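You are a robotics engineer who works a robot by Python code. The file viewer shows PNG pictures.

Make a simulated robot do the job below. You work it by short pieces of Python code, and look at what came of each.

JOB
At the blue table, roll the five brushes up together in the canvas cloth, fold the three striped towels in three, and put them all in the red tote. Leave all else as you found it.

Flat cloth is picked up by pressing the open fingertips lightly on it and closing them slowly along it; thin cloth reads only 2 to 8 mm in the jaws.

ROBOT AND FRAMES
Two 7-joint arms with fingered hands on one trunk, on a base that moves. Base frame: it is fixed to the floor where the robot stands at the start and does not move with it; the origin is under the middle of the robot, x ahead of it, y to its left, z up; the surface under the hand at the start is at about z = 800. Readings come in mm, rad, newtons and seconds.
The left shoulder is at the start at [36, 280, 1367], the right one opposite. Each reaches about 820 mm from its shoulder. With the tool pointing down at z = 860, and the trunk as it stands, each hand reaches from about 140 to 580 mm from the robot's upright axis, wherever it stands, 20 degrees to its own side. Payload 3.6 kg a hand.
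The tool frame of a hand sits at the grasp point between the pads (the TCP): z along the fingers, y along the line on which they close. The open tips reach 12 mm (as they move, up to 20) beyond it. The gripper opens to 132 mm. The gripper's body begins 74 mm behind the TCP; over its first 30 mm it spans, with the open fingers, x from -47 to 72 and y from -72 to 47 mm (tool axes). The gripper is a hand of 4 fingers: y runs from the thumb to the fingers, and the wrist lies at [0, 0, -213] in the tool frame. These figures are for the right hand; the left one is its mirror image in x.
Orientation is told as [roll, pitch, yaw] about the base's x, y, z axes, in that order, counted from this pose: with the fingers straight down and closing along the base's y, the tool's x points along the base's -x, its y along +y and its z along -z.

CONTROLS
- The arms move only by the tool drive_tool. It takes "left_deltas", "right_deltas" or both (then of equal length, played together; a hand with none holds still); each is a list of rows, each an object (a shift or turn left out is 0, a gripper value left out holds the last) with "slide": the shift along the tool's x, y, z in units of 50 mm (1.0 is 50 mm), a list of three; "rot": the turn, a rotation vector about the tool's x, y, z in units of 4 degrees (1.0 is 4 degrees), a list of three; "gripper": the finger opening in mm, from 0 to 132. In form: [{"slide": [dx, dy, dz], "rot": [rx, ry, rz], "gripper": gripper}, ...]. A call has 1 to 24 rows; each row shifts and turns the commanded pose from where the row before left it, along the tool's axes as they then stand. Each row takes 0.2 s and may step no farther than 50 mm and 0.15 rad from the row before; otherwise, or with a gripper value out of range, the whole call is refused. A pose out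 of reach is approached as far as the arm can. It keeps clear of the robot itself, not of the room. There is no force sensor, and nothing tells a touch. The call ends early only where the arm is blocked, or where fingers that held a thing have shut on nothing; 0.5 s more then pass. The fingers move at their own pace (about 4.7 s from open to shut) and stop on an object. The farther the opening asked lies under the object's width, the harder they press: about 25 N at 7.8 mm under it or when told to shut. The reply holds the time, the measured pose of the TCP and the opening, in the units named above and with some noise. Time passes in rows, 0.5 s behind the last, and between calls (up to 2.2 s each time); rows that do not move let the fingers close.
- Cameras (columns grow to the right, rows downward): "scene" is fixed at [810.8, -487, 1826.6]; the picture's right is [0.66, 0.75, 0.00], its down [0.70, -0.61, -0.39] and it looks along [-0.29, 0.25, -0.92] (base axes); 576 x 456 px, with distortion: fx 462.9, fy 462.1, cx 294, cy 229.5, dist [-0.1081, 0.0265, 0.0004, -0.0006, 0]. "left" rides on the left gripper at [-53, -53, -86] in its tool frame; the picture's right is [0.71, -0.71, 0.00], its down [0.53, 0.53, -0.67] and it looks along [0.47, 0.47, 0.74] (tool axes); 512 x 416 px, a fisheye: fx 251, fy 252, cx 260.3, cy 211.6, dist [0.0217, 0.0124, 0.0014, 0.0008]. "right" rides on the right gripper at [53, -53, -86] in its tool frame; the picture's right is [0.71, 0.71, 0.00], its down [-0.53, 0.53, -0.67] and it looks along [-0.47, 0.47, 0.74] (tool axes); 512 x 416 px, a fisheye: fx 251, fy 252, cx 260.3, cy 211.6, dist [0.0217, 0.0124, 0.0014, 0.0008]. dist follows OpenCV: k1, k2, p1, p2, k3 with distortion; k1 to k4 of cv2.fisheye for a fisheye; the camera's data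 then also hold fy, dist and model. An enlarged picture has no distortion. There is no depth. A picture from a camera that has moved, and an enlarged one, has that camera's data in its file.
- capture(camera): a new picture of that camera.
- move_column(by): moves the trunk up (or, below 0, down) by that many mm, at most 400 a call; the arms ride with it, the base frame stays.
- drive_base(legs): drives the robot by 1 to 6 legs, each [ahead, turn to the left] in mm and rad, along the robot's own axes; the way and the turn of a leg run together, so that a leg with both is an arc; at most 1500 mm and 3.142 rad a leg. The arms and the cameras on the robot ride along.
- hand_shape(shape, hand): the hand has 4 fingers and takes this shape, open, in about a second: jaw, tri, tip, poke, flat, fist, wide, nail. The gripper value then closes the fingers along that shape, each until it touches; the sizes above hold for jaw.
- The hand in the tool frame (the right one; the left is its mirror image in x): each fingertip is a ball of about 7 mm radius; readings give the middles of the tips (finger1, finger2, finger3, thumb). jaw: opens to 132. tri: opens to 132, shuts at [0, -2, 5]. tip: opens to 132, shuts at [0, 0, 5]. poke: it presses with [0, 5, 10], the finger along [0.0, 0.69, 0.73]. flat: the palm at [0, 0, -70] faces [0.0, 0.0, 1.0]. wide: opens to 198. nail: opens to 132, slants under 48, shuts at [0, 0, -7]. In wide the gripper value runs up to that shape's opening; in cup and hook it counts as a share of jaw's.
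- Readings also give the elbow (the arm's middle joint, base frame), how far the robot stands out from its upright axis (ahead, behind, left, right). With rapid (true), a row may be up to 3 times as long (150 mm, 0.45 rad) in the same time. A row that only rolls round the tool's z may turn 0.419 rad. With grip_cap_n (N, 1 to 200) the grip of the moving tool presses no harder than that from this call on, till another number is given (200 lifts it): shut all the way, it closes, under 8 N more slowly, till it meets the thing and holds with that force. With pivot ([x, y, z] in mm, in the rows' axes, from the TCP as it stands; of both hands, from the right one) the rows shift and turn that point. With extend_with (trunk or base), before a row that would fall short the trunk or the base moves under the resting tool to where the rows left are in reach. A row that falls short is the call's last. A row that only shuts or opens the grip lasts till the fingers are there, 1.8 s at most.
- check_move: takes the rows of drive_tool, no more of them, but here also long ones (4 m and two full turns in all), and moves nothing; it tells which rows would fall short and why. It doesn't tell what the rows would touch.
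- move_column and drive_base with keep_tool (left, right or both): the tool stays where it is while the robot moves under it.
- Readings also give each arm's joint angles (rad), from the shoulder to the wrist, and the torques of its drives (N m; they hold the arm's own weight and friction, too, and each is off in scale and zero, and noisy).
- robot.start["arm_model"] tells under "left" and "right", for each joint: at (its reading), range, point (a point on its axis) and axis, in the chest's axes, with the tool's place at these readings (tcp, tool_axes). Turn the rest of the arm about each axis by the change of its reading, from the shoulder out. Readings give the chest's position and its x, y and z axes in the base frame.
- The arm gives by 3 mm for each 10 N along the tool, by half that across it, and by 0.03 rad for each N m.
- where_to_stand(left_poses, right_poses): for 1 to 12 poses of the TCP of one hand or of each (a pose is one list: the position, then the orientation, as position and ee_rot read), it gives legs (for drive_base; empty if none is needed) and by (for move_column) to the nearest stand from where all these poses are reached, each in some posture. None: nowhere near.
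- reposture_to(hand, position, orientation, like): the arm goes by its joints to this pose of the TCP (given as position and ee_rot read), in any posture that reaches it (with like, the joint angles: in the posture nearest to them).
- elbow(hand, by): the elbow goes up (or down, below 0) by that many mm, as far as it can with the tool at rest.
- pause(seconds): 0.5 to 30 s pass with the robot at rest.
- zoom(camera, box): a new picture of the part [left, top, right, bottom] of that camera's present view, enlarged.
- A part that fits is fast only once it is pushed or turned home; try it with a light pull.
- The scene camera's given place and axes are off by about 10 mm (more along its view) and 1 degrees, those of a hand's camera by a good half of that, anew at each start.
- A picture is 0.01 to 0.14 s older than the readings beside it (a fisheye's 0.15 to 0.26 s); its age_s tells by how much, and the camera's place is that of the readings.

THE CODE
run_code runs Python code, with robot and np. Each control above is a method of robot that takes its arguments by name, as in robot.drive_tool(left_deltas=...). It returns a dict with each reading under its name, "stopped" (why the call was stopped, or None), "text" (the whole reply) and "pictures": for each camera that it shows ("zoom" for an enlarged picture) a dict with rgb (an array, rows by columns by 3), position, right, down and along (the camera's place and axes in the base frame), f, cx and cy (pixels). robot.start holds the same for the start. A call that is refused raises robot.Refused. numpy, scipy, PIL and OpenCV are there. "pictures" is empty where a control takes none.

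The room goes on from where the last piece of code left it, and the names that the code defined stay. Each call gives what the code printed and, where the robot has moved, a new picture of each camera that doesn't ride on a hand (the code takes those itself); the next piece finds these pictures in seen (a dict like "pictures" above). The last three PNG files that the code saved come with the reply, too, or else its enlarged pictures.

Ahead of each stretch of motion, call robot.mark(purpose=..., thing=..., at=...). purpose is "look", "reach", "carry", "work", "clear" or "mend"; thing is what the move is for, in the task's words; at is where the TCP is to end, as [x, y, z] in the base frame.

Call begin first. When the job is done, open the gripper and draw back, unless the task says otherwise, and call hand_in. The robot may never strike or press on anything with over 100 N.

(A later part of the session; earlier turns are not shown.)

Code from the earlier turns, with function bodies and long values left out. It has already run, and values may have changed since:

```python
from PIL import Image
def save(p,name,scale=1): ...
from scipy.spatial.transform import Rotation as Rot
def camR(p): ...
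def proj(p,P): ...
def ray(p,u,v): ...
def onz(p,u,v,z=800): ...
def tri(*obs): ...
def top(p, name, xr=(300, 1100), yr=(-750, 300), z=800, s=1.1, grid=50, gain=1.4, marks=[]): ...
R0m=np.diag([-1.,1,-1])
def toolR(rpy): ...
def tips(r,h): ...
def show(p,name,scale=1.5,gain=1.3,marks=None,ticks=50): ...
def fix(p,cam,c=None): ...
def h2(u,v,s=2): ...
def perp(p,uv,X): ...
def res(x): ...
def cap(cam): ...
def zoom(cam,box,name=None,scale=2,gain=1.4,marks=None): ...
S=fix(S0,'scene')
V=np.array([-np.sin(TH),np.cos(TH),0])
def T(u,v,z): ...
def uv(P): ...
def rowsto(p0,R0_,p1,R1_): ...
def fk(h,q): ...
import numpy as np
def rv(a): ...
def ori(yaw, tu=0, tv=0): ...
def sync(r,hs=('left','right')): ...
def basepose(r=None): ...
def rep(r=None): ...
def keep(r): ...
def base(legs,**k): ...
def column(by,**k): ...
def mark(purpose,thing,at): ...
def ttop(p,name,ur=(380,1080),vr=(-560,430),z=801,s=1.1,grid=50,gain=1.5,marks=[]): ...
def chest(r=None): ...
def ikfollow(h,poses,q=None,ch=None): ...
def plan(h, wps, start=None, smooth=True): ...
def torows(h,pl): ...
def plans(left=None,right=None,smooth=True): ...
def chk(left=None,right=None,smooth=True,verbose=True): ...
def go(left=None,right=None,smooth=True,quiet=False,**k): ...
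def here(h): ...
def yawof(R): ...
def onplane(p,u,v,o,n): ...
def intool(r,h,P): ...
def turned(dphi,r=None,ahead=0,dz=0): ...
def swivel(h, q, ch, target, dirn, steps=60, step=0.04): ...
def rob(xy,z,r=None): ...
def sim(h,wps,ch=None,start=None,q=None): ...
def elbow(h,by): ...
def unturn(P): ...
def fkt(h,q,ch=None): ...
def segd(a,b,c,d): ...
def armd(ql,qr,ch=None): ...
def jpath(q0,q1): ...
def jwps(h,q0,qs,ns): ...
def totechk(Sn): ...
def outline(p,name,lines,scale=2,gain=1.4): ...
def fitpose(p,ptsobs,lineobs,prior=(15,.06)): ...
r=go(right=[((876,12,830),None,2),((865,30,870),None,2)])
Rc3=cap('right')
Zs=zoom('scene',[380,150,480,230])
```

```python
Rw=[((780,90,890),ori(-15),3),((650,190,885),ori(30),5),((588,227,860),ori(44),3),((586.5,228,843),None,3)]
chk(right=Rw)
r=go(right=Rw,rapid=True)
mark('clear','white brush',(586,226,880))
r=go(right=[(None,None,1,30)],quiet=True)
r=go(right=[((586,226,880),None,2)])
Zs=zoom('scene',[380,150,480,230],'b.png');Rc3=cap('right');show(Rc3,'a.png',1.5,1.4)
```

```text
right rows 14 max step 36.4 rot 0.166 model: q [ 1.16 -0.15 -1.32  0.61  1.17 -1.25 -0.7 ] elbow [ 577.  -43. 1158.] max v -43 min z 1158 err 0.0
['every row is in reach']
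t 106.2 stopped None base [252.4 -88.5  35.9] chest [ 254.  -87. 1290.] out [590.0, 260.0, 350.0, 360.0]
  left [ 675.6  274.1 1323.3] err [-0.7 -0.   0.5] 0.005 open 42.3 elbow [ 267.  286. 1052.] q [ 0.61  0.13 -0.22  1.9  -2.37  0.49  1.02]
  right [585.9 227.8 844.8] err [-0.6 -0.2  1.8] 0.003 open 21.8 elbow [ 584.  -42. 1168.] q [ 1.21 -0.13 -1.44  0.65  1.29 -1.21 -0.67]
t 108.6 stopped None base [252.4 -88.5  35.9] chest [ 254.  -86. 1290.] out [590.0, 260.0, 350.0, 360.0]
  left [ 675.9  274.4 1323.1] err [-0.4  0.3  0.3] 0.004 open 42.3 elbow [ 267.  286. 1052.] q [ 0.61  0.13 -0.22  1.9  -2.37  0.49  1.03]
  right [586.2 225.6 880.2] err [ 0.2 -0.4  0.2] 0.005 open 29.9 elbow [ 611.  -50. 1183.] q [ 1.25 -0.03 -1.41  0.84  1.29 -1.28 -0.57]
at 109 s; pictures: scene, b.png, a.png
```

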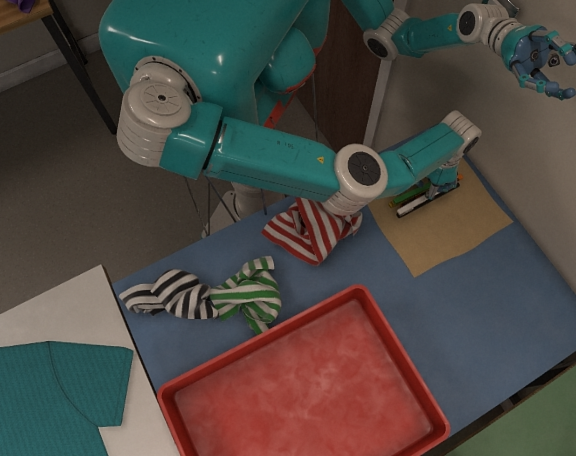

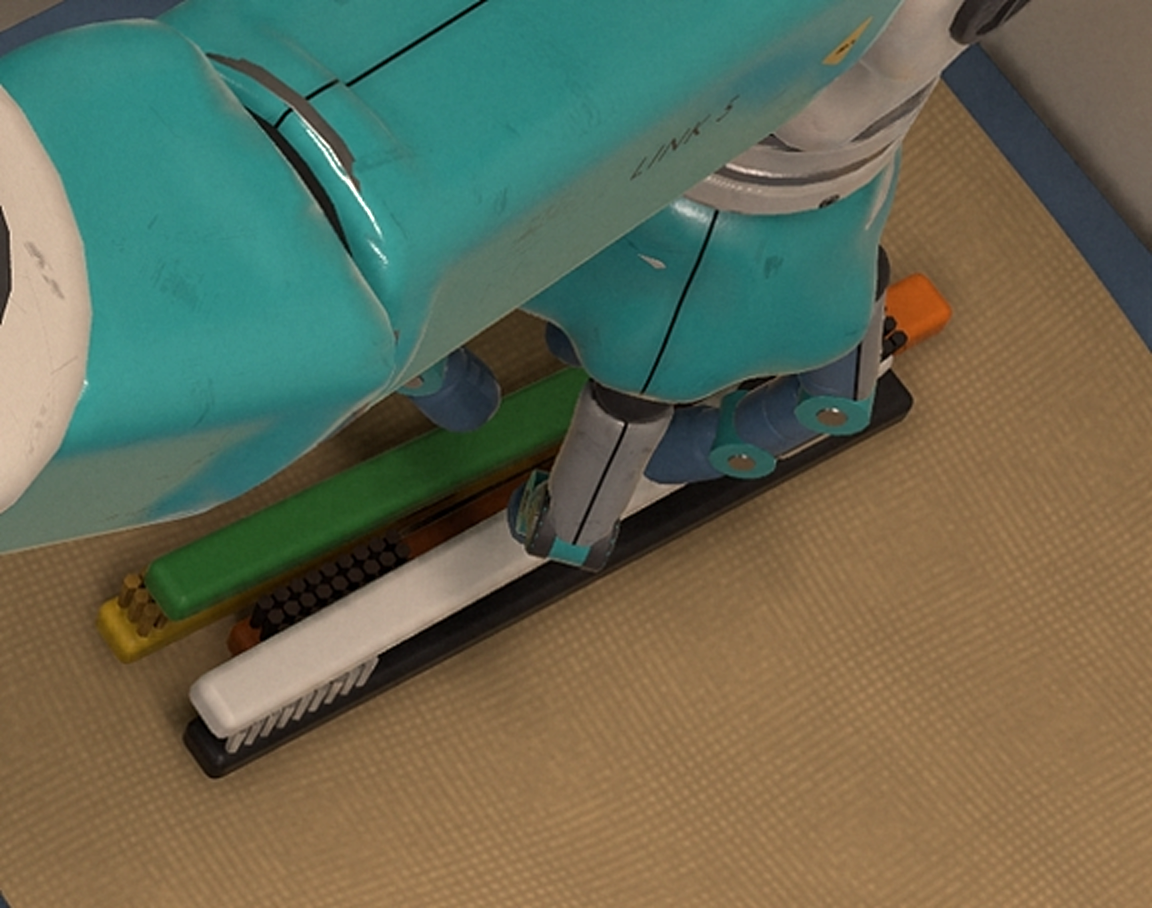

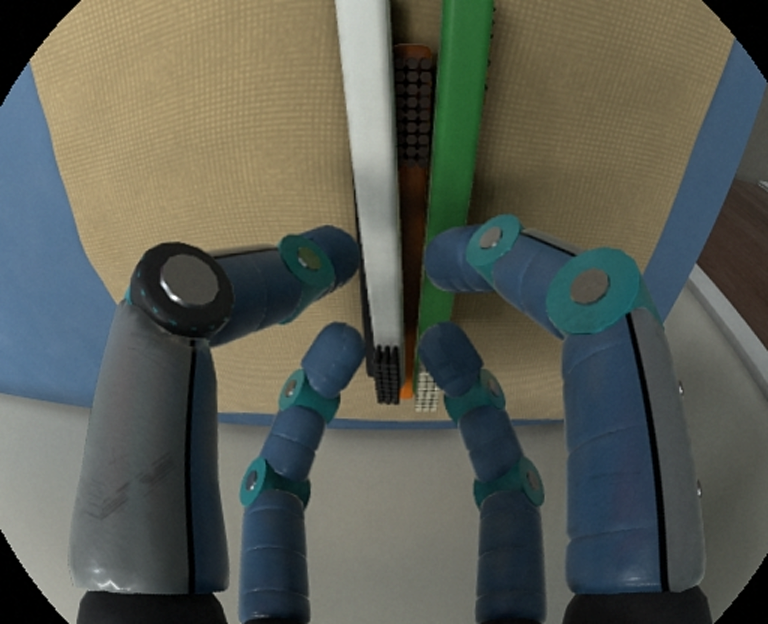

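```python
q=np.array(r['left_joint angles']);qr=np.array(r['right_joint angles'])
def campos(h,x,Rx): return x+uv(Rx@np.array([53*(1 if h=='right' else -1),-53,-86]))
def jpath(q0,q1):
    for s in np.linspace(0,1,9):
        qq=q0+(np.array(q1)-q0)*s;x,Rx,P=fkt('left',qq)
        print(round(s,2),'tcp',np.round(x),'wrist',np.round(P[5]),'elbow',np.round(P[3]),'cam',np.round(campos('left',x,Rx)),'to right',round(armd(qq,qr)))
qf=np.array([.5,.13,-.32,1.95,.55,-.55,-.9]);jpath(q,qf)
xf,Rf,_=fkt('left',qf)
print(yawof(Rf))
for tl in (0,15):
  qq,ss=sim('left',[((600,300,1050),ori(-135,45),8),((480,318,870),ori(-135,tl),8),((475,318,812),None,3),((500,312,880),None,4),((580,312,900),None,4),((640,312,830),ori(-135,tl),4),((640,312,880),None,3)],None,[T(*xf),Rf],qf)
qq2,ss2=sim('right',[((475,172,860),ori(45),6),((475,172,815),None,3),((500,180,880),None,4),((580,180,900),None,4),((640,180,830),None,4),((640,180,880),None,3)])
for D in (0,-8,-14):
    ch,f,M=turned(D);print('turn',D)
    sim('left',[((725,318,850),ori(-135,22),6),((725,318,812),None,3),((640,312,920),ori(-135,15),6),((520,312,830),ori(-135,15),6)],ch,[f(ss[0]),M@ss[1]],qq)
    sim('right',[((725,172,850),ori(45,22),6),((725,172,812),None,3),((640,180,920),ori(45,15),6),((520,180,830),ori(45,15),6)],ch,[f(ss2[0]),M@ss2[1]],qq2)
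```

```text
0.0 tcp [ 675.  274. 1325.] wrist [ 479.  304. 1248.] elbow [ 266.  286. 1052.] cam [ 618.  349. 1260.] to right 195
0.12 tcp [ 655.  255. 1351.] wrist [ 478.  300. 1243.] elbow [ 263.  284. 1049.] cam [ 619.  330. 1273.] to right 195
0.25 tcp [ 636.  257. 1373.] wrist [ 477.  297. 1237.] elbow [ 260.  282. 1046.] cam [ 615.  322. 1282.] to right 192
0.38 tcp [ 624.  274. 1383.] wrist [ 476.  294. 1232.] elbow [ 256.  281. 1044.] cam [ 611.  324. 1282.] to right 189
0.5 tcp [ 625.  297. 1378.] wrist [ 474.  290. 1227.] elbow [ 253.  279. 1041.] cam [ 611.  328. 1269.] to right 185
0.62 tcp [ 636.  313. 1356.] wrist [ 473.  287. 1222.] elbow [ 250.  277. 1038.] cam [ 613.  327. 1246.] to right 181
0.75 tcp [ 654.  314. 1323.] wrist [ 471.  283. 1217.] elbow [ 246.  275. 1036.] cam [ 615.  316. 1216.] to right 175
0.88 tcp [ 670.  294. 1285.] wrist [ 470.  280. 1212.] elbow [ 243.  274. 1033.] cam [ 614.  293. 1185.] to right 161
1.0 tcp [ 676.  253. 1251.] wrist [ 468.  276. 1208.] elbow [ 239.  272. 1031.] cam [ 607.  261. 1160.] to right 140
-84.66445581782274
    left [ 600  300 1050] q [ 0.49  0.3  -0.36  1.98  0.5  -1.47 -0.69] elbow [ 210.  313. 1039.] maxv 313 err 0.0
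    left [480 318 870] q [ 0.47  0.36 -0.54  1.63  0.56 -1.81 -0.73] elbow [ 194.  319. 1038.] maxv 323 err 0.0
    left [475 318 812] q [ 0.42  0.34 -0.59  1.49  0.51 -1.65 -0.77] elbow [ 186.  308. 1028.] maxv 315 err 0.0
    left [500 312 880] q [ 0.52  0.32 -0.55  1.58  0.56 -1.83 -0.71] elbow [ 215.  317. 1043.] maxv 317 err 0.0
    left [580 312 900] q [ 0.76  0.19 -0.54  1.24  0.56 -1.76 -0.75] elbow [ 292.  306. 1083.] maxv 316 err 0.0
    left [640 312 830] q [ 1.05 -0.05 -0.54  0.37  0.57 -1.29 -0.95] elbow [ 377.  251. 1147.] maxv 298 err 0.0
    left [640 312 880] q [ 0.97  0.04 -0.54  0.73  0.56 -1.53 -0.85] elbow [ 355.  277. 1130.] maxv 277 err 0.0
    left [ 600  300 1050] q [ 0.49  0.3  -0.36  1.98  0.5  -1.47 -0.69] elbow [ 210.  313. 1039.] maxv 313 err 0.0
    left [480 318 870] q [ 0.3   0.41 -0.49  1.81  0.52 -1.59 -0.76] elbow [ 141.  310. 1021.] maxv 314 err 0.0
    left [475 318 812] q [ 0.26  0.39 -0.53  1.67  0.47 -1.42 -0.81] elbow [ 131.  297. 1013.] maxv 305 err 0.0
    left [500 312 880] q [ 0.36  0.37 -0.49  1.78  0.51 -1.61 -0.75] elbow [ 162.  309. 1024.] maxv 309 err 0.0
    left [580 312 900] q [ 0.58  0.25 -0.5   1.5   0.51 -1.59 -0.75] elbow [ 241.  308. 1050.] maxv 311 err 0.0
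    left [640 312 830] q [ 0.73  0.1  -0.53  0.97  0.49 -1.27 -0.85] elbow [ 300.  280. 1073.] maxv 303 err 0.0
    left [640 312 880] q [ 0.74  0.14 -0.51  1.14  0.5  -1.43 -0.81] elbow [ 296.  292. 1077.] maxv 292 err 0.0
    right [475 172 860] q [ 1.16 -0.   -1.53  1.28  1.15 -1.31 -0.16] elbow [ 615.  -67. 1158.] maxv -58 err 0.0
    right [475 172 815] q [ 1.1  -0.06 -1.58  1.13  1.12 -1.23 -0.22] elbow [ 595.  -68. 1136.] maxv -67 err 0.0
    right [500 180 880] q [ 1.2   0.04 -1.49  1.27  1.19 -1.33 -0.22] elbow [ 627.  -68. 1171.] maxv -67 err 0.0
    right [580 180 900] q [ 1.24  0.16 -1.44  1.23  1.26 -1.33 -0.4 ] elbow [ 660.  -87. 1189.] maxv -72 err 0.0
    right [640 180 830] q [ 1.15  0.09 -1.46  0.86  1.27 -1.19 -0.69] elbow [ 637.  -85. 1159.] maxv -85 err 0.0
    right [640 180 880] q [ 1.21  0.18 -1.43  1.05  1.3  -1.28 -0.6 ] elbow [ 663.  -94. 1184.] maxv -87 err 0.0
turn 0
    left [725 318 850] q [ 1.13 -0.09 -0.42  0.19  0.63 -0.85 -1.08] elbow [ 393.  242. 1170.] maxv 287 err 1.4
    left [725 318 812] q [ 1.13 -0.11 -0.85  0.07  1.08 -0.7  -1.13] elbow [ 393.  226. 1162.] maxv 254 err 45.3
    left [640 312 920] q [ 1.1   0.47 -1.21  1.26  1.12 -1.17 -0.42] elbow [ 309.  380. 1181.] maxv 380 err 34.1
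    left [520 312 830] q [ 0.83  0.69 -1.3   1.59  0.89 -1.03 -0.26] elbow [ 213.  412. 1137.] maxv 413 err 0.0
    right [725 172 850] q [ 1.22  0.14 -1.61  0.92  1.01 -1.2  -0.48] elbow [ 652.  -86. 1179.] maxv -86 err 0.0
    right [725 172 812] q [ 1.16  0.04 -1.63  0.73  1.   -1.11 -0.54] elbow [ 625.  -77. 1155.] maxv -77 err 0.0
    right [640 180 920] q [ 1.32  0.19 -1.51  1.26  1.12 -1.39 -0.32] elbow [ 667.  -83. 1214.] maxv -80 err 0.0
    right [520 180 830] q [ 1.17 -0.1  -1.64  1.11  0.99 -1.34 -0.12] elbow [ 590.  -53. 1153.] maxv -53 err 0.0
turn -8
    left [725 318 850] q [ 0.81  0.13 -0.44  0.83  0.5  -1.12 -0.84] elbow [ 361.  290. 1093.] maxv 294 err 0.0
    left [725 318 812] q [ 0.84  0.08 -0.44  0.61  0.51 -0.96 -0.91] elbow [ 374.  277. 1100.] maxv 286 err 0.0
    left [640 312 920] q [ 0.64  0.28 -0.43  1.45  0.52 -1.61 -0.69] elbow [ 302.  325. 1064.] maxv 325 err 0.1
    left [520 312 830] q [ 0.24  0.41 -0.47  1.73  0.46 -1.47 -0.71] elbow [ 176.  321. 1014.] maxv 330 err 0.1
    right [725 172 850] q [ 1.25 -0.11 -1.6   0.59  1.06 -1.12 -0.71] elbow [ 589.  -82. 1174.] maxv -82 err 0.0
    right [725 172 812] q [ 1.16 -0.36 -1.59  0.07  1.11 -0.95 -0.96] elbow [ 516.  -54. 1151.] maxv -54 err 7.3
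    right [640 180 920] q [ 1.36  0.02 -1.53  1.06  1.16 -1.34 -0.47] elbow [ 624.  -92. 1215.] maxv -59 err 1.3
    right [520 180 830] q [ 1.2  -0.24 -1.68  0.96  1.03 -1.29 -0.26] elbow [ 552.  -67. 1158.] maxv -67 err 0.0
turn -14
    left [725 318 850] q [ 0.67  0.24 -0.41  1.06  0.47 -1.2  -0.76] elbow [ 357.  311. 1069.] maxv 313 err 0.0
    left [725 318 812] q [ 0.68  0.2  -0.41  0.9   0.47 -1.07 -0.8 ] elbow [ 363.  301. 1069.] maxv 308 err 0.0
    left [640 312 920] q [ 0.53  0.36 -0.38  1.59  0.52 -1.66 -0.63] elbow [ 307.  342. 1052.] maxv 342 err 0.0
    left [520 312 830] q [ 0.14  0.46 -0.41  1.83  0.45 -1.48 -0.65] elbow [ 178.  337. 1013.] maxv 346 err 0.1
    right [725 172 850] q [ 1.27 -0.25 -1.66  0.43  1.14 -1.06 -0.82] elbow [ 551.  -85. 1175.] maxv -61 err 12.6
    right [725 172 812] q [ 1.15 -0.4  -1.78  0.03  1.32 -0.93 -1.07] elbow [ 502.  -74. 1145.] maxv -74 err 42.5
    right [640 180 920] q [ 2.97 -0.4  -1.04  0.03  2.07 -2.01 -3.  ] elbow [ 290.  -53. 1475.] maxv -31 err 614.6
    right [520 180 830] q [ 2.97 -0.4  -1.22  0.03  1.88 -2.01 -3.  ] elbow [ 294.  -51. 1472.] maxv -17 err 655.5
at 109 s; pictures: none, as the robot has not moved
```

```python
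mark('reach','near edge of the canvas',(478,172,815))
Rw=[((530,195,878),None,2,44),((480,172,845),ori(45),4)]
chk(right=Rw);r=go(right=Rw)
qr=np.array(r['right_joint angles'])
qf=np.array([.5,.04,-.2,1.95,.55,-.55,-.9]);jpath(np.array(r['left_joint angles']),qf)
xf,Rf,_=fkt('left',qf)
qq,ss=sim('left',[((600,305,1050),ori(-135,45),8),((482,318,860),ori(-135,5),8),((478,318,812),ori(-135),3),((500,312,880),ori(-135,8),4),((580,312,900),ori(-135,15),4),((640,312,830),ori(-135,15),4),((640,312,880),None,3)],None,[T(*xf),Rf],qf)
def rpy(Rm): return [float(a) for a in Rot.from_matrix(Rm@R0m.T).as_euler('xyz')]
print(rpy(Rf),np.abs(toolR(rpy(Rf))-Rf).max())
```

```text
right rows 6 max step 36.5 rot 0.004 model: q [ 1.14 -0.01 -1.54  1.23  1.14 -1.28 -0.19] elbow [ 611.  -69. 1151.] max v -60 min z 1151 err 0.0
['every row is in reach']
t 110.3 stopped None base [252.4 -88.5  35.9] chest [ 254.  -86. 1290.] out [590.0, 260.0, 350.0, 350.0]
  left [ 675.9  274.4 1323.1] err [-0.4  0.3  0.3] 0.004 open 42.3 elbow [ 267.  286. 1052.] q [ 0.61  0.13 -0.22  1.91 -2.37  0.49  1.03]
  right [479.1 171.8 844.4] err [-0.9 -0.2 -0.6] 0.004 open 43.9 elbow [ 611.  -69. 1152.] q [ 1.15 -0.02 -1.55  1.24  1.14 -1.28 -0.18]
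0.0 tcp [ 675.  274. 1325.] wrist [ 478.  303. 1248.] elbow [ 266.  286. 1052.] cam [ 618.  349. 1261.] to right 185
0.12 tcp [ 653.  259. 1356.] wrist [ 477.  302. 1244.] elbow [ 265.  281. 1049.] cam [ 618.  333. 1277.] to right 182
0.25 tcp [ 632.  266. 1381.] wrist [ 476.  300. 1241.] elbow [ 263.  277. 1046.] cam [ 612.  329. 1288.] to right 180
0.38 tcp [ 619.  288. 1393.] wrist [ 474.  298. 1237.] elbow [ 261.  273. 1043.] cam [ 607.  334. 1289.] to right 177
0.5 tcp [ 617.  316. 1389.] wrist [ 473.  297. 1234.] elbow [ 259.  268. 1040.] cam [ 606.  341. 1278.] to right 174
0.62 tcp [ 626.  337. 1369.] wrist [ 471.  295. 1230.] elbow [ 258.  264. 1037.] cam [ 608.  342. 1257.] to right 172
0.75 tcp [ 643.  342. 1339.] wrist [ 469.  294. 1227.] elbow [ 256.  260. 1034.] cam [ 611.  333. 1230.] to right 170
0.88 tcp [ 661.  325. 1306.] wrist [ 468.  292. 1223.] elbow [ 254.  255. 1032.] cam [ 613.  311. 1204.] to right 167
1.0 tcp [ 670.  287. 1280.] wrist [ 466.  290. 1220.] elbow [ 252.  251. 1029.] cam [ 609.  280. 1184.] to right 165
    left [ 600  305 1050] q [ 0.48  0.25 -0.31  1.97  0.48 -1.49 -0.75] elbow [ 213.  300. 1033.] maxv 300 err 0.0
    left [482 318 860] q [ 0.39  0.32 -0.48  1.67  0.48 -1.74 -0.79] elbow [ 179.  302. 1023.] maxv 303 err 0.1
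    left [478 318 812] q [ 0.41  0.29 -0.53  1.48  0.45 -1.67 -0.82] elbow [ 190.  295. 1022.] maxv 299 err 0.0
    left [500 312 880] q [ 0.41  0.3  -0.47  1.7   0.48 -1.75 -0.78] elbow [ 189.  301. 1025.] maxv 301 err 0.0
    left [580 312 900] q [ 0.56  0.21 -0.46  1.5   0.46 -1.61 -0.79] elbow [ 242.  297. 1045.] maxv 301 err 0.0
    left [640 312 830] q [ 0.72  0.08 -0.48  0.97  0.44 -1.28 -0.88] elbow [ 300.  274. 1070.] maxv 293 err 0.0
    left [640 312 880] q [ 0.73  0.11 -0.46  1.14  0.45 -1.44 -0.84] elbow [ 297.  285. 1074.] maxv 285 err 0.1
[1.932915372969407, 0.6447930485779754, -1.5807403298134484] 3.488685774111211e-05
at 110 s; pictures: scene
```

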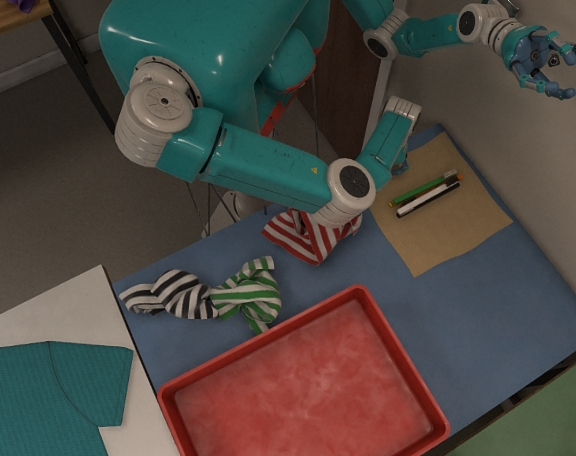

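```python
print([uv(onplane(S,*h2(*a),V*415,V)) for a in [(997,30),(955,30),(1040,17),(1005,82)]])
qf=np.array([.48,.05,-.36,1.95,.55,-.55,-.9]);jpath(np.array(r['left_joint angles']),qf)
xf,Rf,_=fkt('left',qf)
qq,ss=sim('left',[((600,285,1050),ori(-135,45),8),((482,316,860),ori(-135,5),8),((478,318,812),ori(-135),3),((500,312,880),ori(-135,8),4),((580,312,900),ori(-135,15),4),((640,312,830),ori(-135,15),4),((640,312,880),None,3)],None,[T(*xf),Rf],qf)
```

```text
[array([ 430.23 ,  415.   , 1185.924]), array([ 383.021,  415.   , 1147.454]), array([ 467.367,  415.   , 1232.17 ]), array([ 466.009,  415.   , 1146.8  ])]
0.0 tcp [ 675.  274. 1325.] wrist [ 478.  303. 1248.] elbow [ 266.  286. 1052.] cam [ 618.  349. 1261.] to right 185
0.12 tcp [ 655.  250. 1351.] wrist [ 479.  297. 1242.] elbow [ 264.  281. 1048.] cam [ 620.  325. 1273.] to right 179
0.25 tcp [ 637.  248. 1372.] wrist [ 479.  290. 1236.] elbow [ 262.  276. 1045.] cam [ 617.  313. 1280.] to right 173
0.38 tcp [ 627.  262. 1381.] wrist [ 478.  283. 1230.] elbow [ 259.  271. 1041.] cam [ 615.  310. 1278.] to right 167
0.5 tcp [ 629.  281. 1374.] wrist [ 478.  276. 1224.] elbow [ 257.  267. 1038.] cam [ 616.  310. 1265.] to right 161
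0.62 tcp [ 642.  293. 1352.] wrist [ 478.  269. 1218.] elbow [ 254.  262. 1034.] cam [ 619.  303. 1240.] to right 155
0.75 tcp [ 660.  288. 1318.] wrist [ 477.  261. 1213.] elbow [ 252.  257. 1031.] cam [ 622.  286. 1210.] to right 149
0.88 tcp [ 676.  261. 1281.] wrist [ 476.  254. 1208.] elbow [ 249.  252. 1028.] cam [ 621.  258. 1181.] to right 144
1.0 tcp [ 680.  213. 1249.] wrist [ 475.  247. 1203.] elbow [ 247.  247. 1025.] cam [ 613.  220. 1157.] to right 137
    left [ 600  285 1050] q [ 0.48  0.25 -0.37  2.    0.45 -1.5  -0.69] elbow [ 214.  299. 1033.] maxv 299 err 0.0
    left [482 316 860] q [ 0.4   0.34 -0.5   1.67  0.5  -1.73 -0.77] elbow [ 178.  307. 1026.] maxv 308 err 0.1
    left [478 318 812] q [ 0.42  0.31 -0.55  1.48  0.48 -1.66 -0.8 ] elbow [ 189.  300. 1025.] maxv 304 err 0.0
    left [500 312 880] q [ 0.42  0.32 -0.49  1.7   0.5  -1.74 -0.75] elbow [ 188.  307. 1028.] maxv 307 err 0.0
    left [580 312 900] q [ 0.57  0.23 -0.48  1.5   0.49 -1.6  -0.77] elbow [ 242.  302. 1047.] maxv 307 err 0.0
    left [640 312 830] q [ 0.73  0.09 -0.51  0.97  0.46 -1.28 -0.87] elbow [ 300.  277. 1072.] maxv 298 err 0.0
    left [640 312 880] q [ 0.73  0.13 -0.49  1.14  0.48 -1.43 -0.82] elbow [ 297.  289. 1075.] maxv 289 err 0.0
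at 110 s; pictures: none, as the robot has not moved
```

```python
qf=np.array([.48,.04,-.3,1.95,.55,-.55,-.9]);xf,Rf,_=fkt('left',qf)
mark('reach','near edge of the canvas',(478,318,812))
try:
    r=keep(robot.reposture_to(hand='left',position=[float(a) for a in T(*xf)],orientation=rpy(Rf),like=[float(a) for a in qf]));sync(r,['left']);rep()
except robot.Refused as e: print('refused',e)
Lw=[((610,295,1060),ori(-135,45),8)]
sim('left',Lw+[((482,318,860),ori(-135,5),8)]);chk(Lw+[((482,318,860),ori(-135,5),8)])
```

```text
t 114.6 stopped None base [252.4 -88.5  35.9] chest [ 254.  -86. 1289.] out [570.0, 260.0, 340.0, 350.0]
  left [ 677.6  240.4 1257.9] err [0. 0. 0.] 0.000 open 42.5 elbow [ 247.  251. 1026.] q [ 0.49  0.06 -0.31  1.96  0.53 -0.55 -0.86]
  right [479.4 171.9 844.7] err [-0.6 -0.1 -0.3] 0.004 open 43.9 elbow [ 612.  -68. 1152.] q [ 1.15 -0.01 -1.55  1.24  1.14 -1.29 -0.18]
    left [ 610  295 1060] q [ 0.53  0.27 -0.35  1.96  0.49 -1.5  -0.69] elbow [ 224.  309. 1042.] maxv 309 err 0.0
    left [482 318 860] q [ 0.41  0.36 -0.52  1.67  0.52 -1.73 -0.76] elbow [ 178.  312. 1028.] maxv 315 err 0.1
left rows 16 max step 31.8 rot 0.129 model: q [ 0.41  0.36 -0.52  1.67  0.52 -1.73 -0.76] elbow [ 178.  312. 1028.] max v 315 min z 1024 err 0.1
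['every row is in reach']
at 115 s; pictures: scene
```

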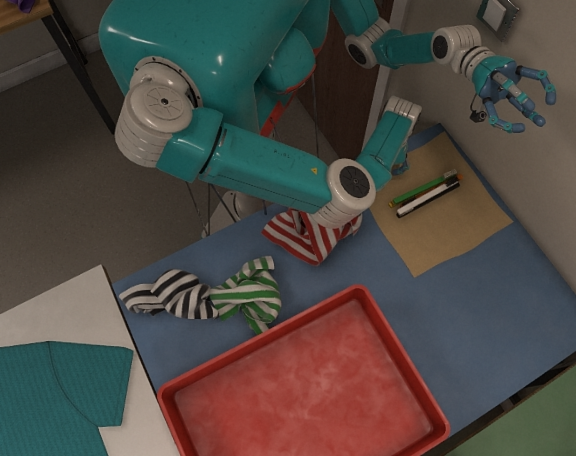

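```python
r=go([((620,285,1060),ori(-135,48),8)])
if uv(r['left_elbow'])[1]>295: r=elbow('left',-10)
Lw=[((520,312,915),ori(-135,20),5),((480,318,850),ori(-135,5),4)]
sim('left',Lw+[((478,318,812),ori(-135),3)])
```

```text
t 116.7 stopped None base [252.4 -88.5  35.9] chest [ 254.  -87. 1289.] out [550.0, 260.0, 390.0, 350.0]
  left [ 619.3  285.2 1061.2] err [-0.7  0.2  1.2] 0.007 open 42.5 elbow [ 226.  294. 1035.] q [ 0.5   0.22 -0.36  1.97  0.43 -1.45 -0.7 ]
  right [479.1 171.6 844.6] err [-0.9 -0.4 -0.4] 0.004 open 43.9 elbow [ 612.  -68. 1152.] q [ 1.15 -0.01 -1.55  1.24  1.15 -1.29 -0.18]
    left [520 312 915] q [ 0.37  0.33 -0.43  1.84  0.49 -1.64 -0.76] elbow [ 173.  304. 1022.] maxv 304 err 0.0
    left [480 318 850] q [ 0.38  0.34 -0.5   1.65  0.49 -1.71 -0.79] elbow [ 175.  304. 1023.] maxv 304 err 0.0
    left [478 318 812] q [ 0.41  0.3  -0.54  1.48  0.47 -1.67 -0.81] elbow [ 189.  298. 1023.] maxv 302 err 0.0
at 117 s; pictures: scene
```

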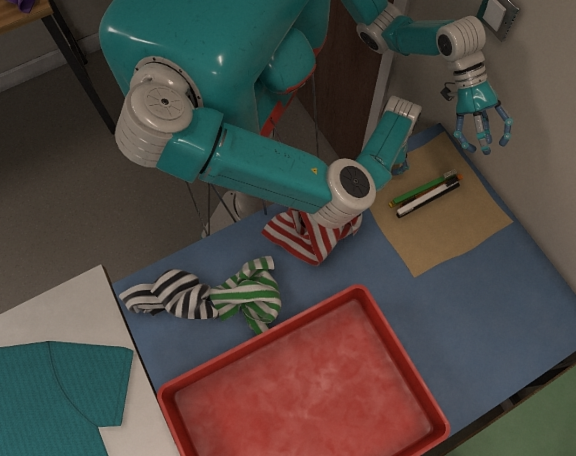

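```python
Lw=[((520,314,915),ori(-135,20),5,44),((480,320,848),ori(-135,4),4),((479,320,835),ori(-135,1),2)]
chk(Lw);r=go(Lw,[(None,None,7),((478,172,835),None,4)])
Lc3=cap('left');Rc3=cap('right')
show(Lc3,'a.png',1.6,1.8);show(Rc3,'b.png',1.6,1.5)
a=ttop(Lc3,None,ur=(400,640),vr=(220,420),z=800,s=2.5,grid=20,gain=2,marks=list(uv(tips(r,'left'))));b=ttop(Rc3,None,ur=(400,640),vr=(80,400),z=802,s=2.5,grid=20,marks=list(uv(tips(r,'right'))))
Image.fromarray(np.hstack([a,b])).save('c.png')
```

```text
left rows 11 max step 43.2 rot 0.098 model: q [ 0.41  0.32 -0.52  1.56  0.49 -1.72 -0.8 ] elbow [ 187.  303. 1025.] max v 305 min z 1021 err 0.0
['every row is in reach']
t 119.3 stopped None base [252.4 -88.5  35.9] chest [ 254.  -87. 1290.] out [480.0, 260.0, 430.0, 350.0]
  left [478.8 320.6 835.9] err [-0.2  0.6  0.9] 0.004 open 42.5 elbow [ 187.  306. 1027.] q [ 0.42  0.33 -0.53  1.57  0.5  -1.72 -0.79]
  right [478.4 171.7 834.5] err [ 0.4 -0.3 -0.5] 0.005 open 43.9 elbow [ 606.  -69. 1147.] q [ 1.13 -0.03 -1.56  1.2   1.14 -1.27 -0.19]
at 119 s; pictures: scene, a.png, b.png, c.png
```

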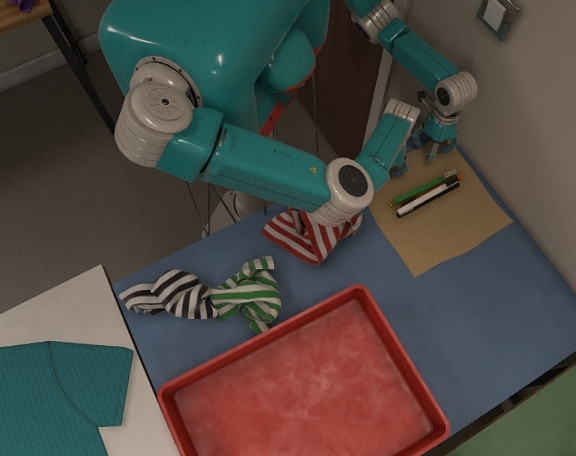

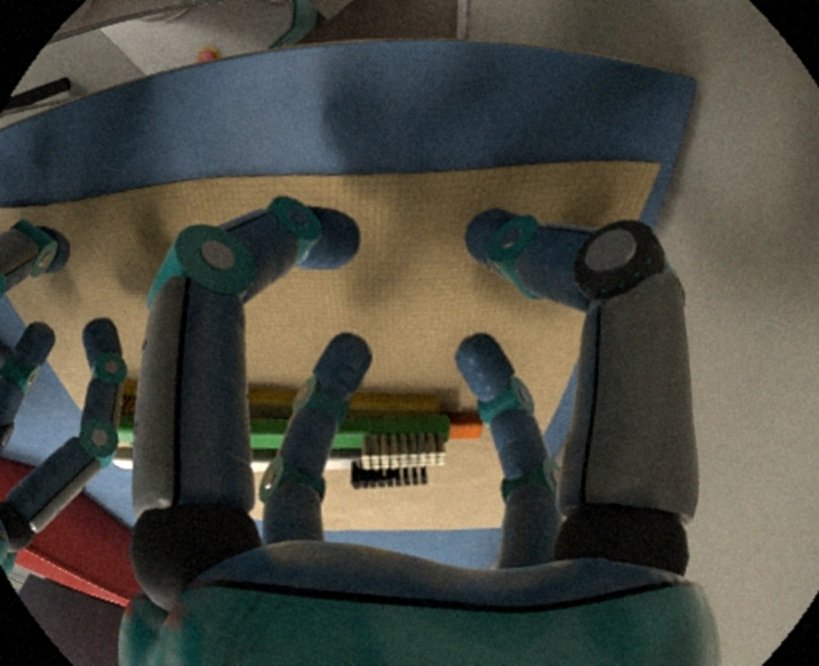

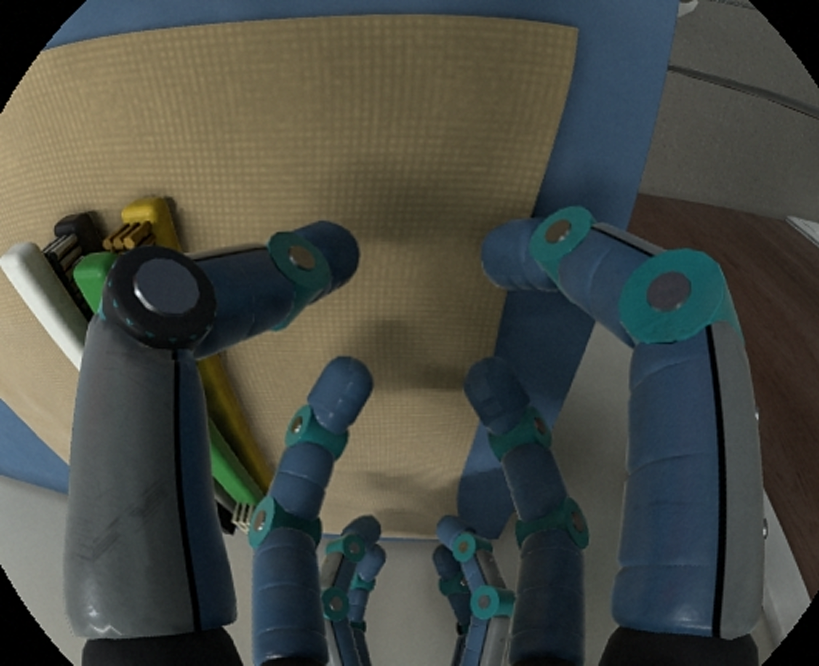

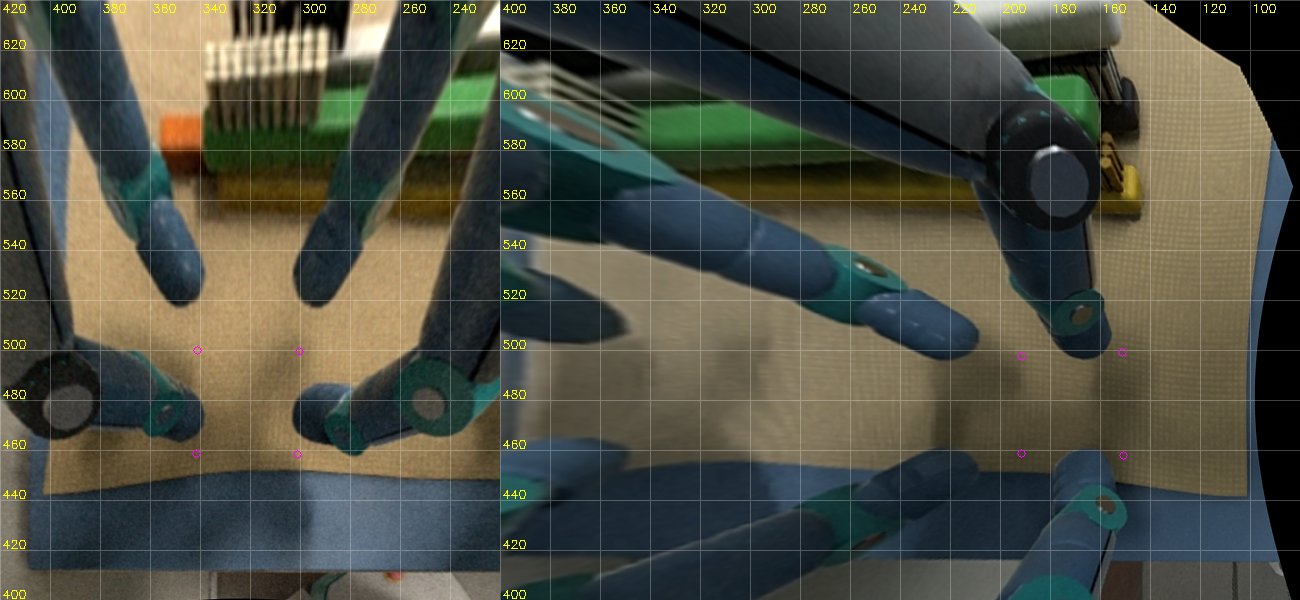

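```python
r=go([((479,320,819),ori(-135),2),((479,320,811.5),None,2)],[((477,172,821),None,2),((477,172,814),None,2)])
r=go(right=[(None,None,1,0)],grip_cap_n=7)
print(r['right_fingertips'],r['left_fingertips'])
Lc3=cap('left');Rc3=cap('right')
show(Lc3,'a.png',1.6,1.8);show(Rc3,'b.png',2,1.5)
```

```text
t 120.6 stopped None base [252.4 -88.5  35.9] chest [ 254.  -87. 1290.] out [480.0, 260.0, 430.0, 360.0]
  left [478.8 320.5 813.4] err [-0.2  0.5  1.9] 0.006 open 42.7 elbow [ 190.  302. 1026.] q [ 0.42  0.31 -0.55  1.49  0.48 -1.66 -0.8 ]
  right [476.8 171.8 815.5] err [-0.2 -0.2  1.5] 0.004 open 44.3 elbow [ 596.  -68. 1138.] q [ 1.1  -0.06 -1.58  1.13  1.12 -1.24 -0.22]
t 122.9 stopped None base [252.4 -88.5  35.9] chest [ 254.  -87. 1290.] out [480.0, 260.0, 430.0, 360.0]
  left [479.  320.3 813.2] err [-0.   0.3  1.7] 0.003 open 44.6 elbow [ 189.  302. 1026.] q [ 0.42  0.31 -0.55  1.49  0.48 -1.66 -0.8 ]
  right [477.1 173.1 816.9] err [0.1 1.1 2.9] 0.006 open 0.0 elbow [ 596.  -68. 1138.] q [ 1.1  -0.06 -1.57  1.14  1.12 -1.24 -0.22]
[[10.6, -0.7, 6.3], [0.3, 9.6, 3.3], [-4.3, -0.1, 4.4], [0.5, -6.8, 7.1]] [[-28.6, -0.8, 5.6], [0.1, 28.9, 6.2], [27.4, -0.7, 4.7], [0.7, -28.7, 5.0]]
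at 123 s; pictures: scene, a.png, b.png
```

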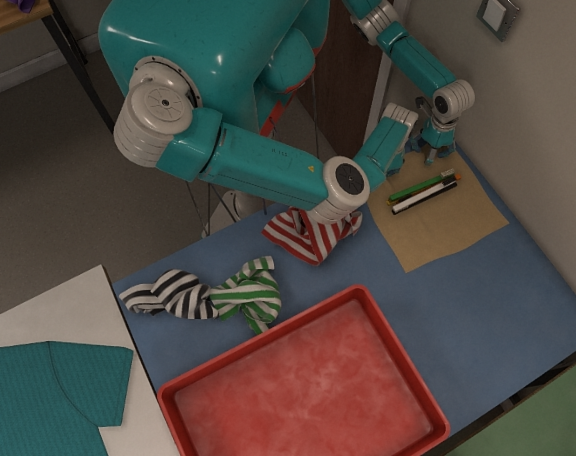

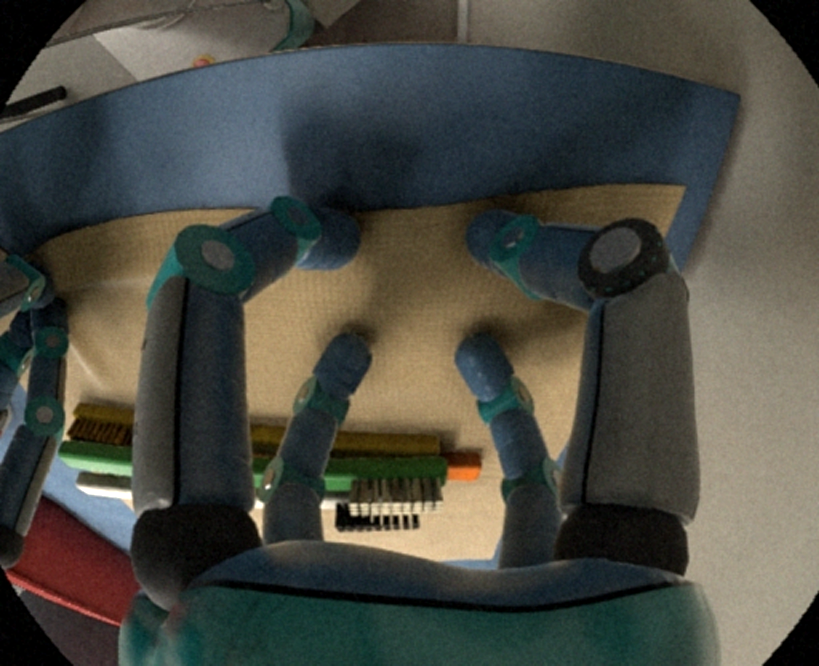

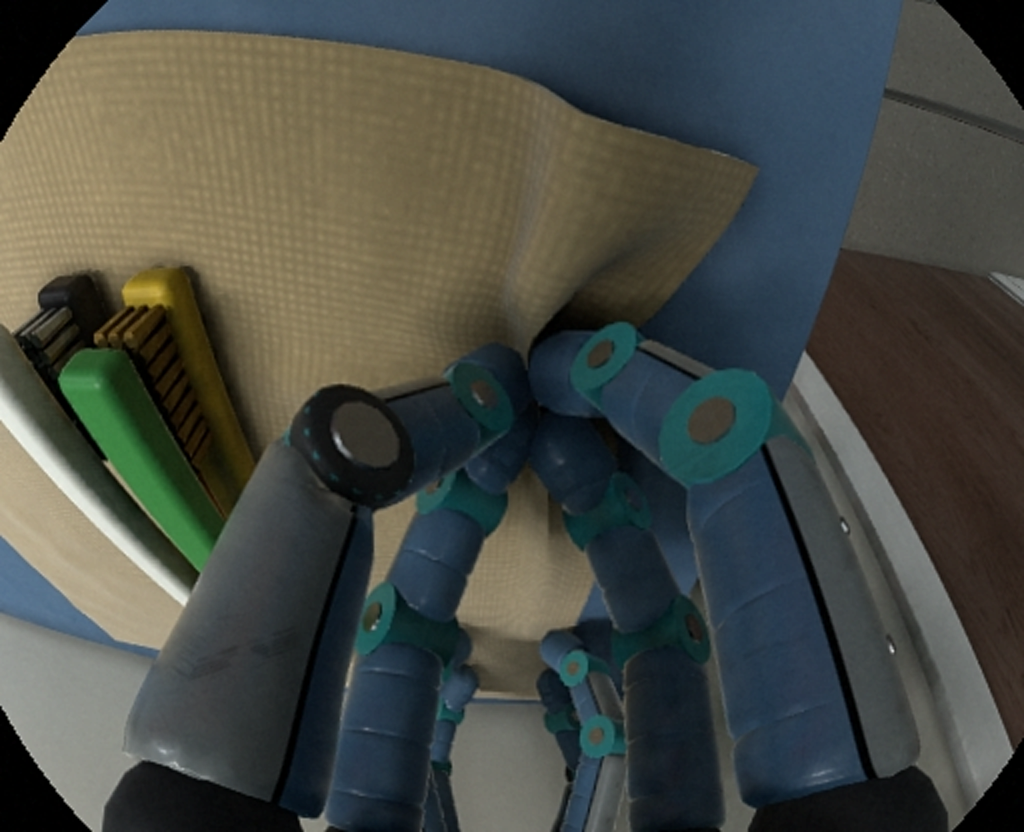

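```python
r=go([((478,311,811.5),None,6,[0,None,None,None,None,None]),(None,None,2)],grip_cap_n=7)
print(r['left_fingertips'])
mark('work','canvas: fold the near edge over the brushes',(630,245,830))
r=go([((484,312,830),ori(-135,3),2),((492,312,850),ori(-135,7),2)],[((483,173,833),ori(45,3),2),((491,173,853),ori(45,7),2)],grip_cap_n=12)
print(r['right_fingertips'],r['left_fingertips'])
Lc3=cap('left');Rc3=cap('right')
show(Lc3,'a.png',1.6,1.8);show(Rc3,'b.png',1.6,1.5);zoom('scene',[350,110,520,280],'c.png');
```

```text
t 125.2 stopped None base [252.4 -88.5  35.9] chest [ 254.  -87. 1290.] out [470.0, 260.0, 420.0, 360.0]
  left [478.5 311.4 815.8] err [0.5 0.4 4.3] 0.009 open 0.0 elbow [ 187.  298. 1024.] q [ 0.41  0.3  -0.56  1.52  0.47 -1.68 -0.78]
  right [476.9 172.6 816.8] err [-0.1  0.6  2.8] 0.005 open 0.0 elbow [ 596.  -68. 1138.] q [ 1.1  -0.06 -1.57  1.14  1.12 -1.24 -0.22]
[[-10.2, -0.1, 7.3], [-0.1, 10.6, 8.5], [9.9, -0.3, 6.5], [0.9, -9.9, 6.7]]
t 127.2 stopped None base [252.4 -88.5  35.9] chest [ 254.  -87. 1289.] out [470.0, 260.0, 430.0, 360.0]
  left [491.2 312.4 850.4] err [-0.8  0.4  0.4] 0.001 open 0.0 elbow [ 178.  303. 1023.] q [ 0.39  0.33 -0.52  1.66  0.49 -1.68 -0.77]
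  right [490.7 172.4 851.7] err [-0.3 -0.6 -1.3] 0.003 open 0.0 elbow [ 608.  -58. 1164.] q [ 1.2  -0.04 -1.6   1.25  1.1  -1.33 -0.1 ]
[[10.6, -0.2, 6.9], [0.1, 6.8, 2.1], [-4.4, -0.5, 3.9], [-0.1, -5.6, 7.4]] [[-9.2, 0.3, 6.1], [-0.3, 8.4, 6.4], [7.8, 0.5, 7.0], [-0.1, -9.5, 5.9]]
at 128 s; pictures: scene, a.png, b.png, c.png
```

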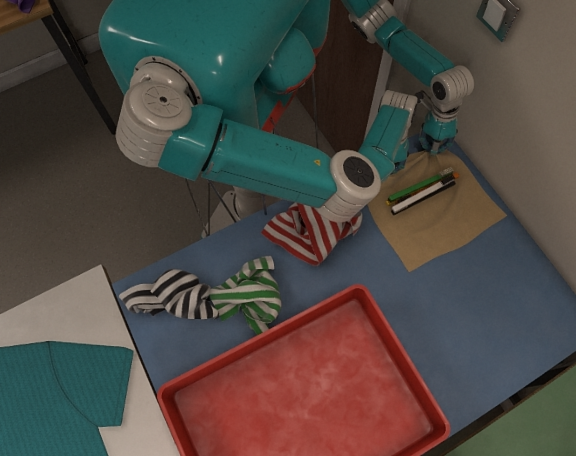

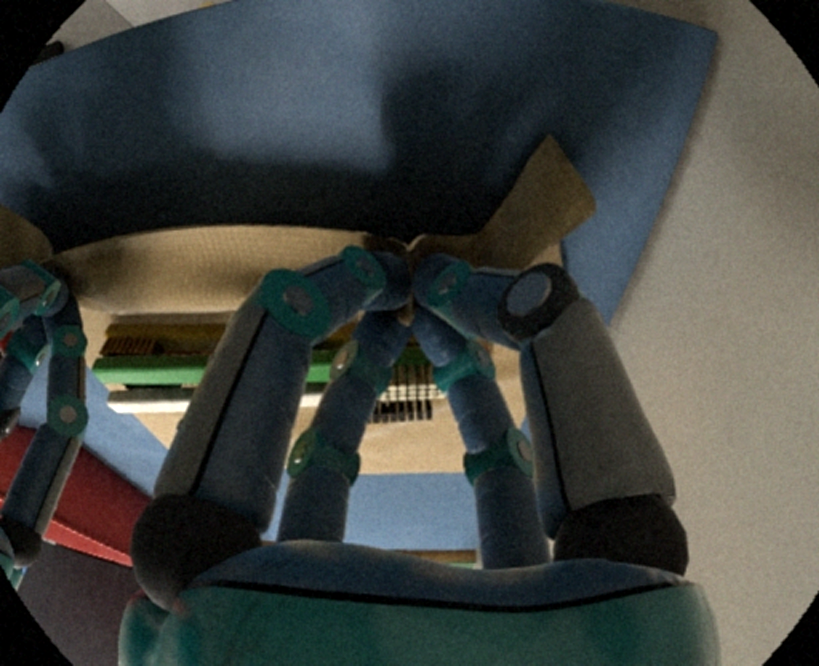

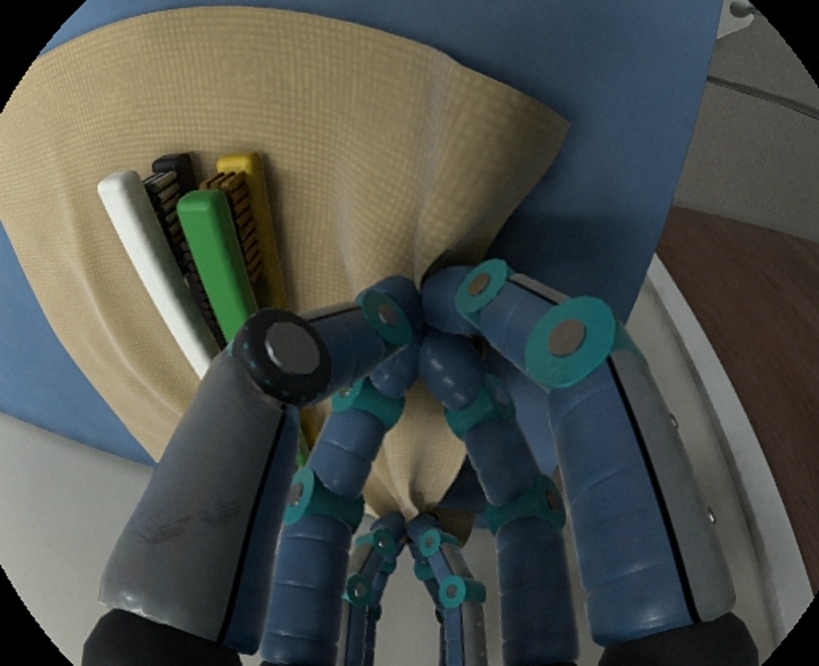

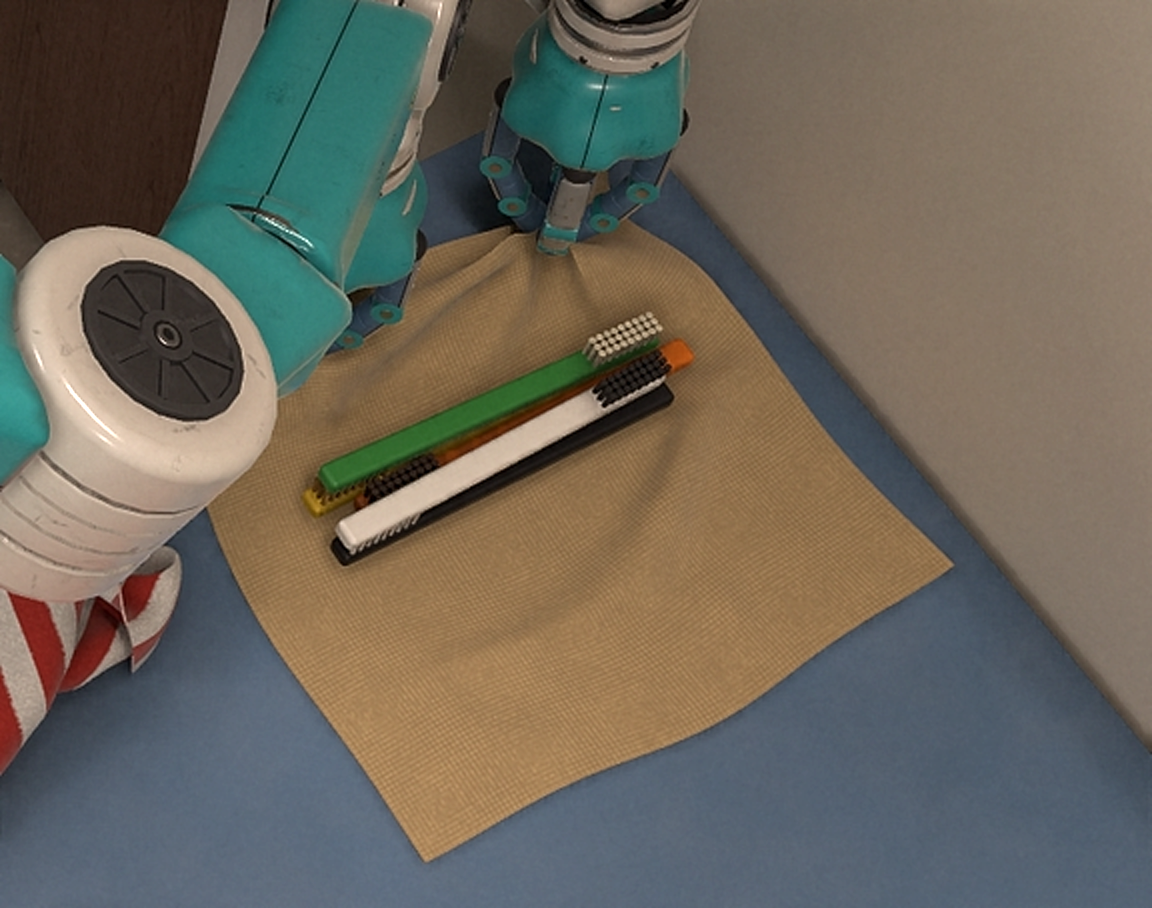

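```python
Zs=zoom('scene',[350,110,520,280]);ttop(Zs,'a.png',ur=(420,780),vr=(60,420),z=806,s=2.5,grid=20)
Lw=[((515,312,872),ori(-135,10),3),((550,312,878),ori(-135,12),3),((585,312,866),ori(-135,10),3)]
Rw=[((513,173,875),ori(45,10),3),((546,173,881),ori(45,10),3),((581,173,869),ori(45,8),3)]
sim('left',Lw);r=go(Lw,Rw)
Lc3=cap('left');Rc3=cap('right')
show(Rc3,'b.png',1.8,1.5);zoom('scene',[350,110,520,280],'c.png');
```

```text
left [515 312 872] q [ 0.44  0.31 -0.5   1.65  0.49 -1.67 -0.76] elbow [ 194.  305. 1029.] maxv 305 err 0.0
    left [550 312 878] q [ 0.51  0.27 -0.5   1.54  0.49 -1.62 -0.77] elbow [ 221.  303. 1037.] maxv 305 err 0.0
    left [585 312 866] q [ 0.62  0.19 -0.51  1.32  0.48 -1.56 -0.79] elbow [ 260.  297. 1054.] maxv 302 err 0.0
t 133.5 stopped None base [252.4 -88.5  35.9] chest [ 255.  -87. 1290.] out [540.0, 260.0, 380.0, 350.0]
  left [585.  312.3 866. ] err [-0.   0.3  0. ] 0.005 open 0.0 elbow [ 260.  295. 1053.] q [ 0.62  0.19 -0.5   1.33  0.47 -1.57 -0.8 ]
  right [581.3 172.6 867.9] err [ 0.3 -0.4 -1.1] 0.005 open 0.0 elbow [ 648.  -81. 1182.] q [ 1.23  0.12 -1.55  1.24  1.14 -1.31 -0.27]
at 134 s; pictures: scene, a.png, b.png, c.png
```

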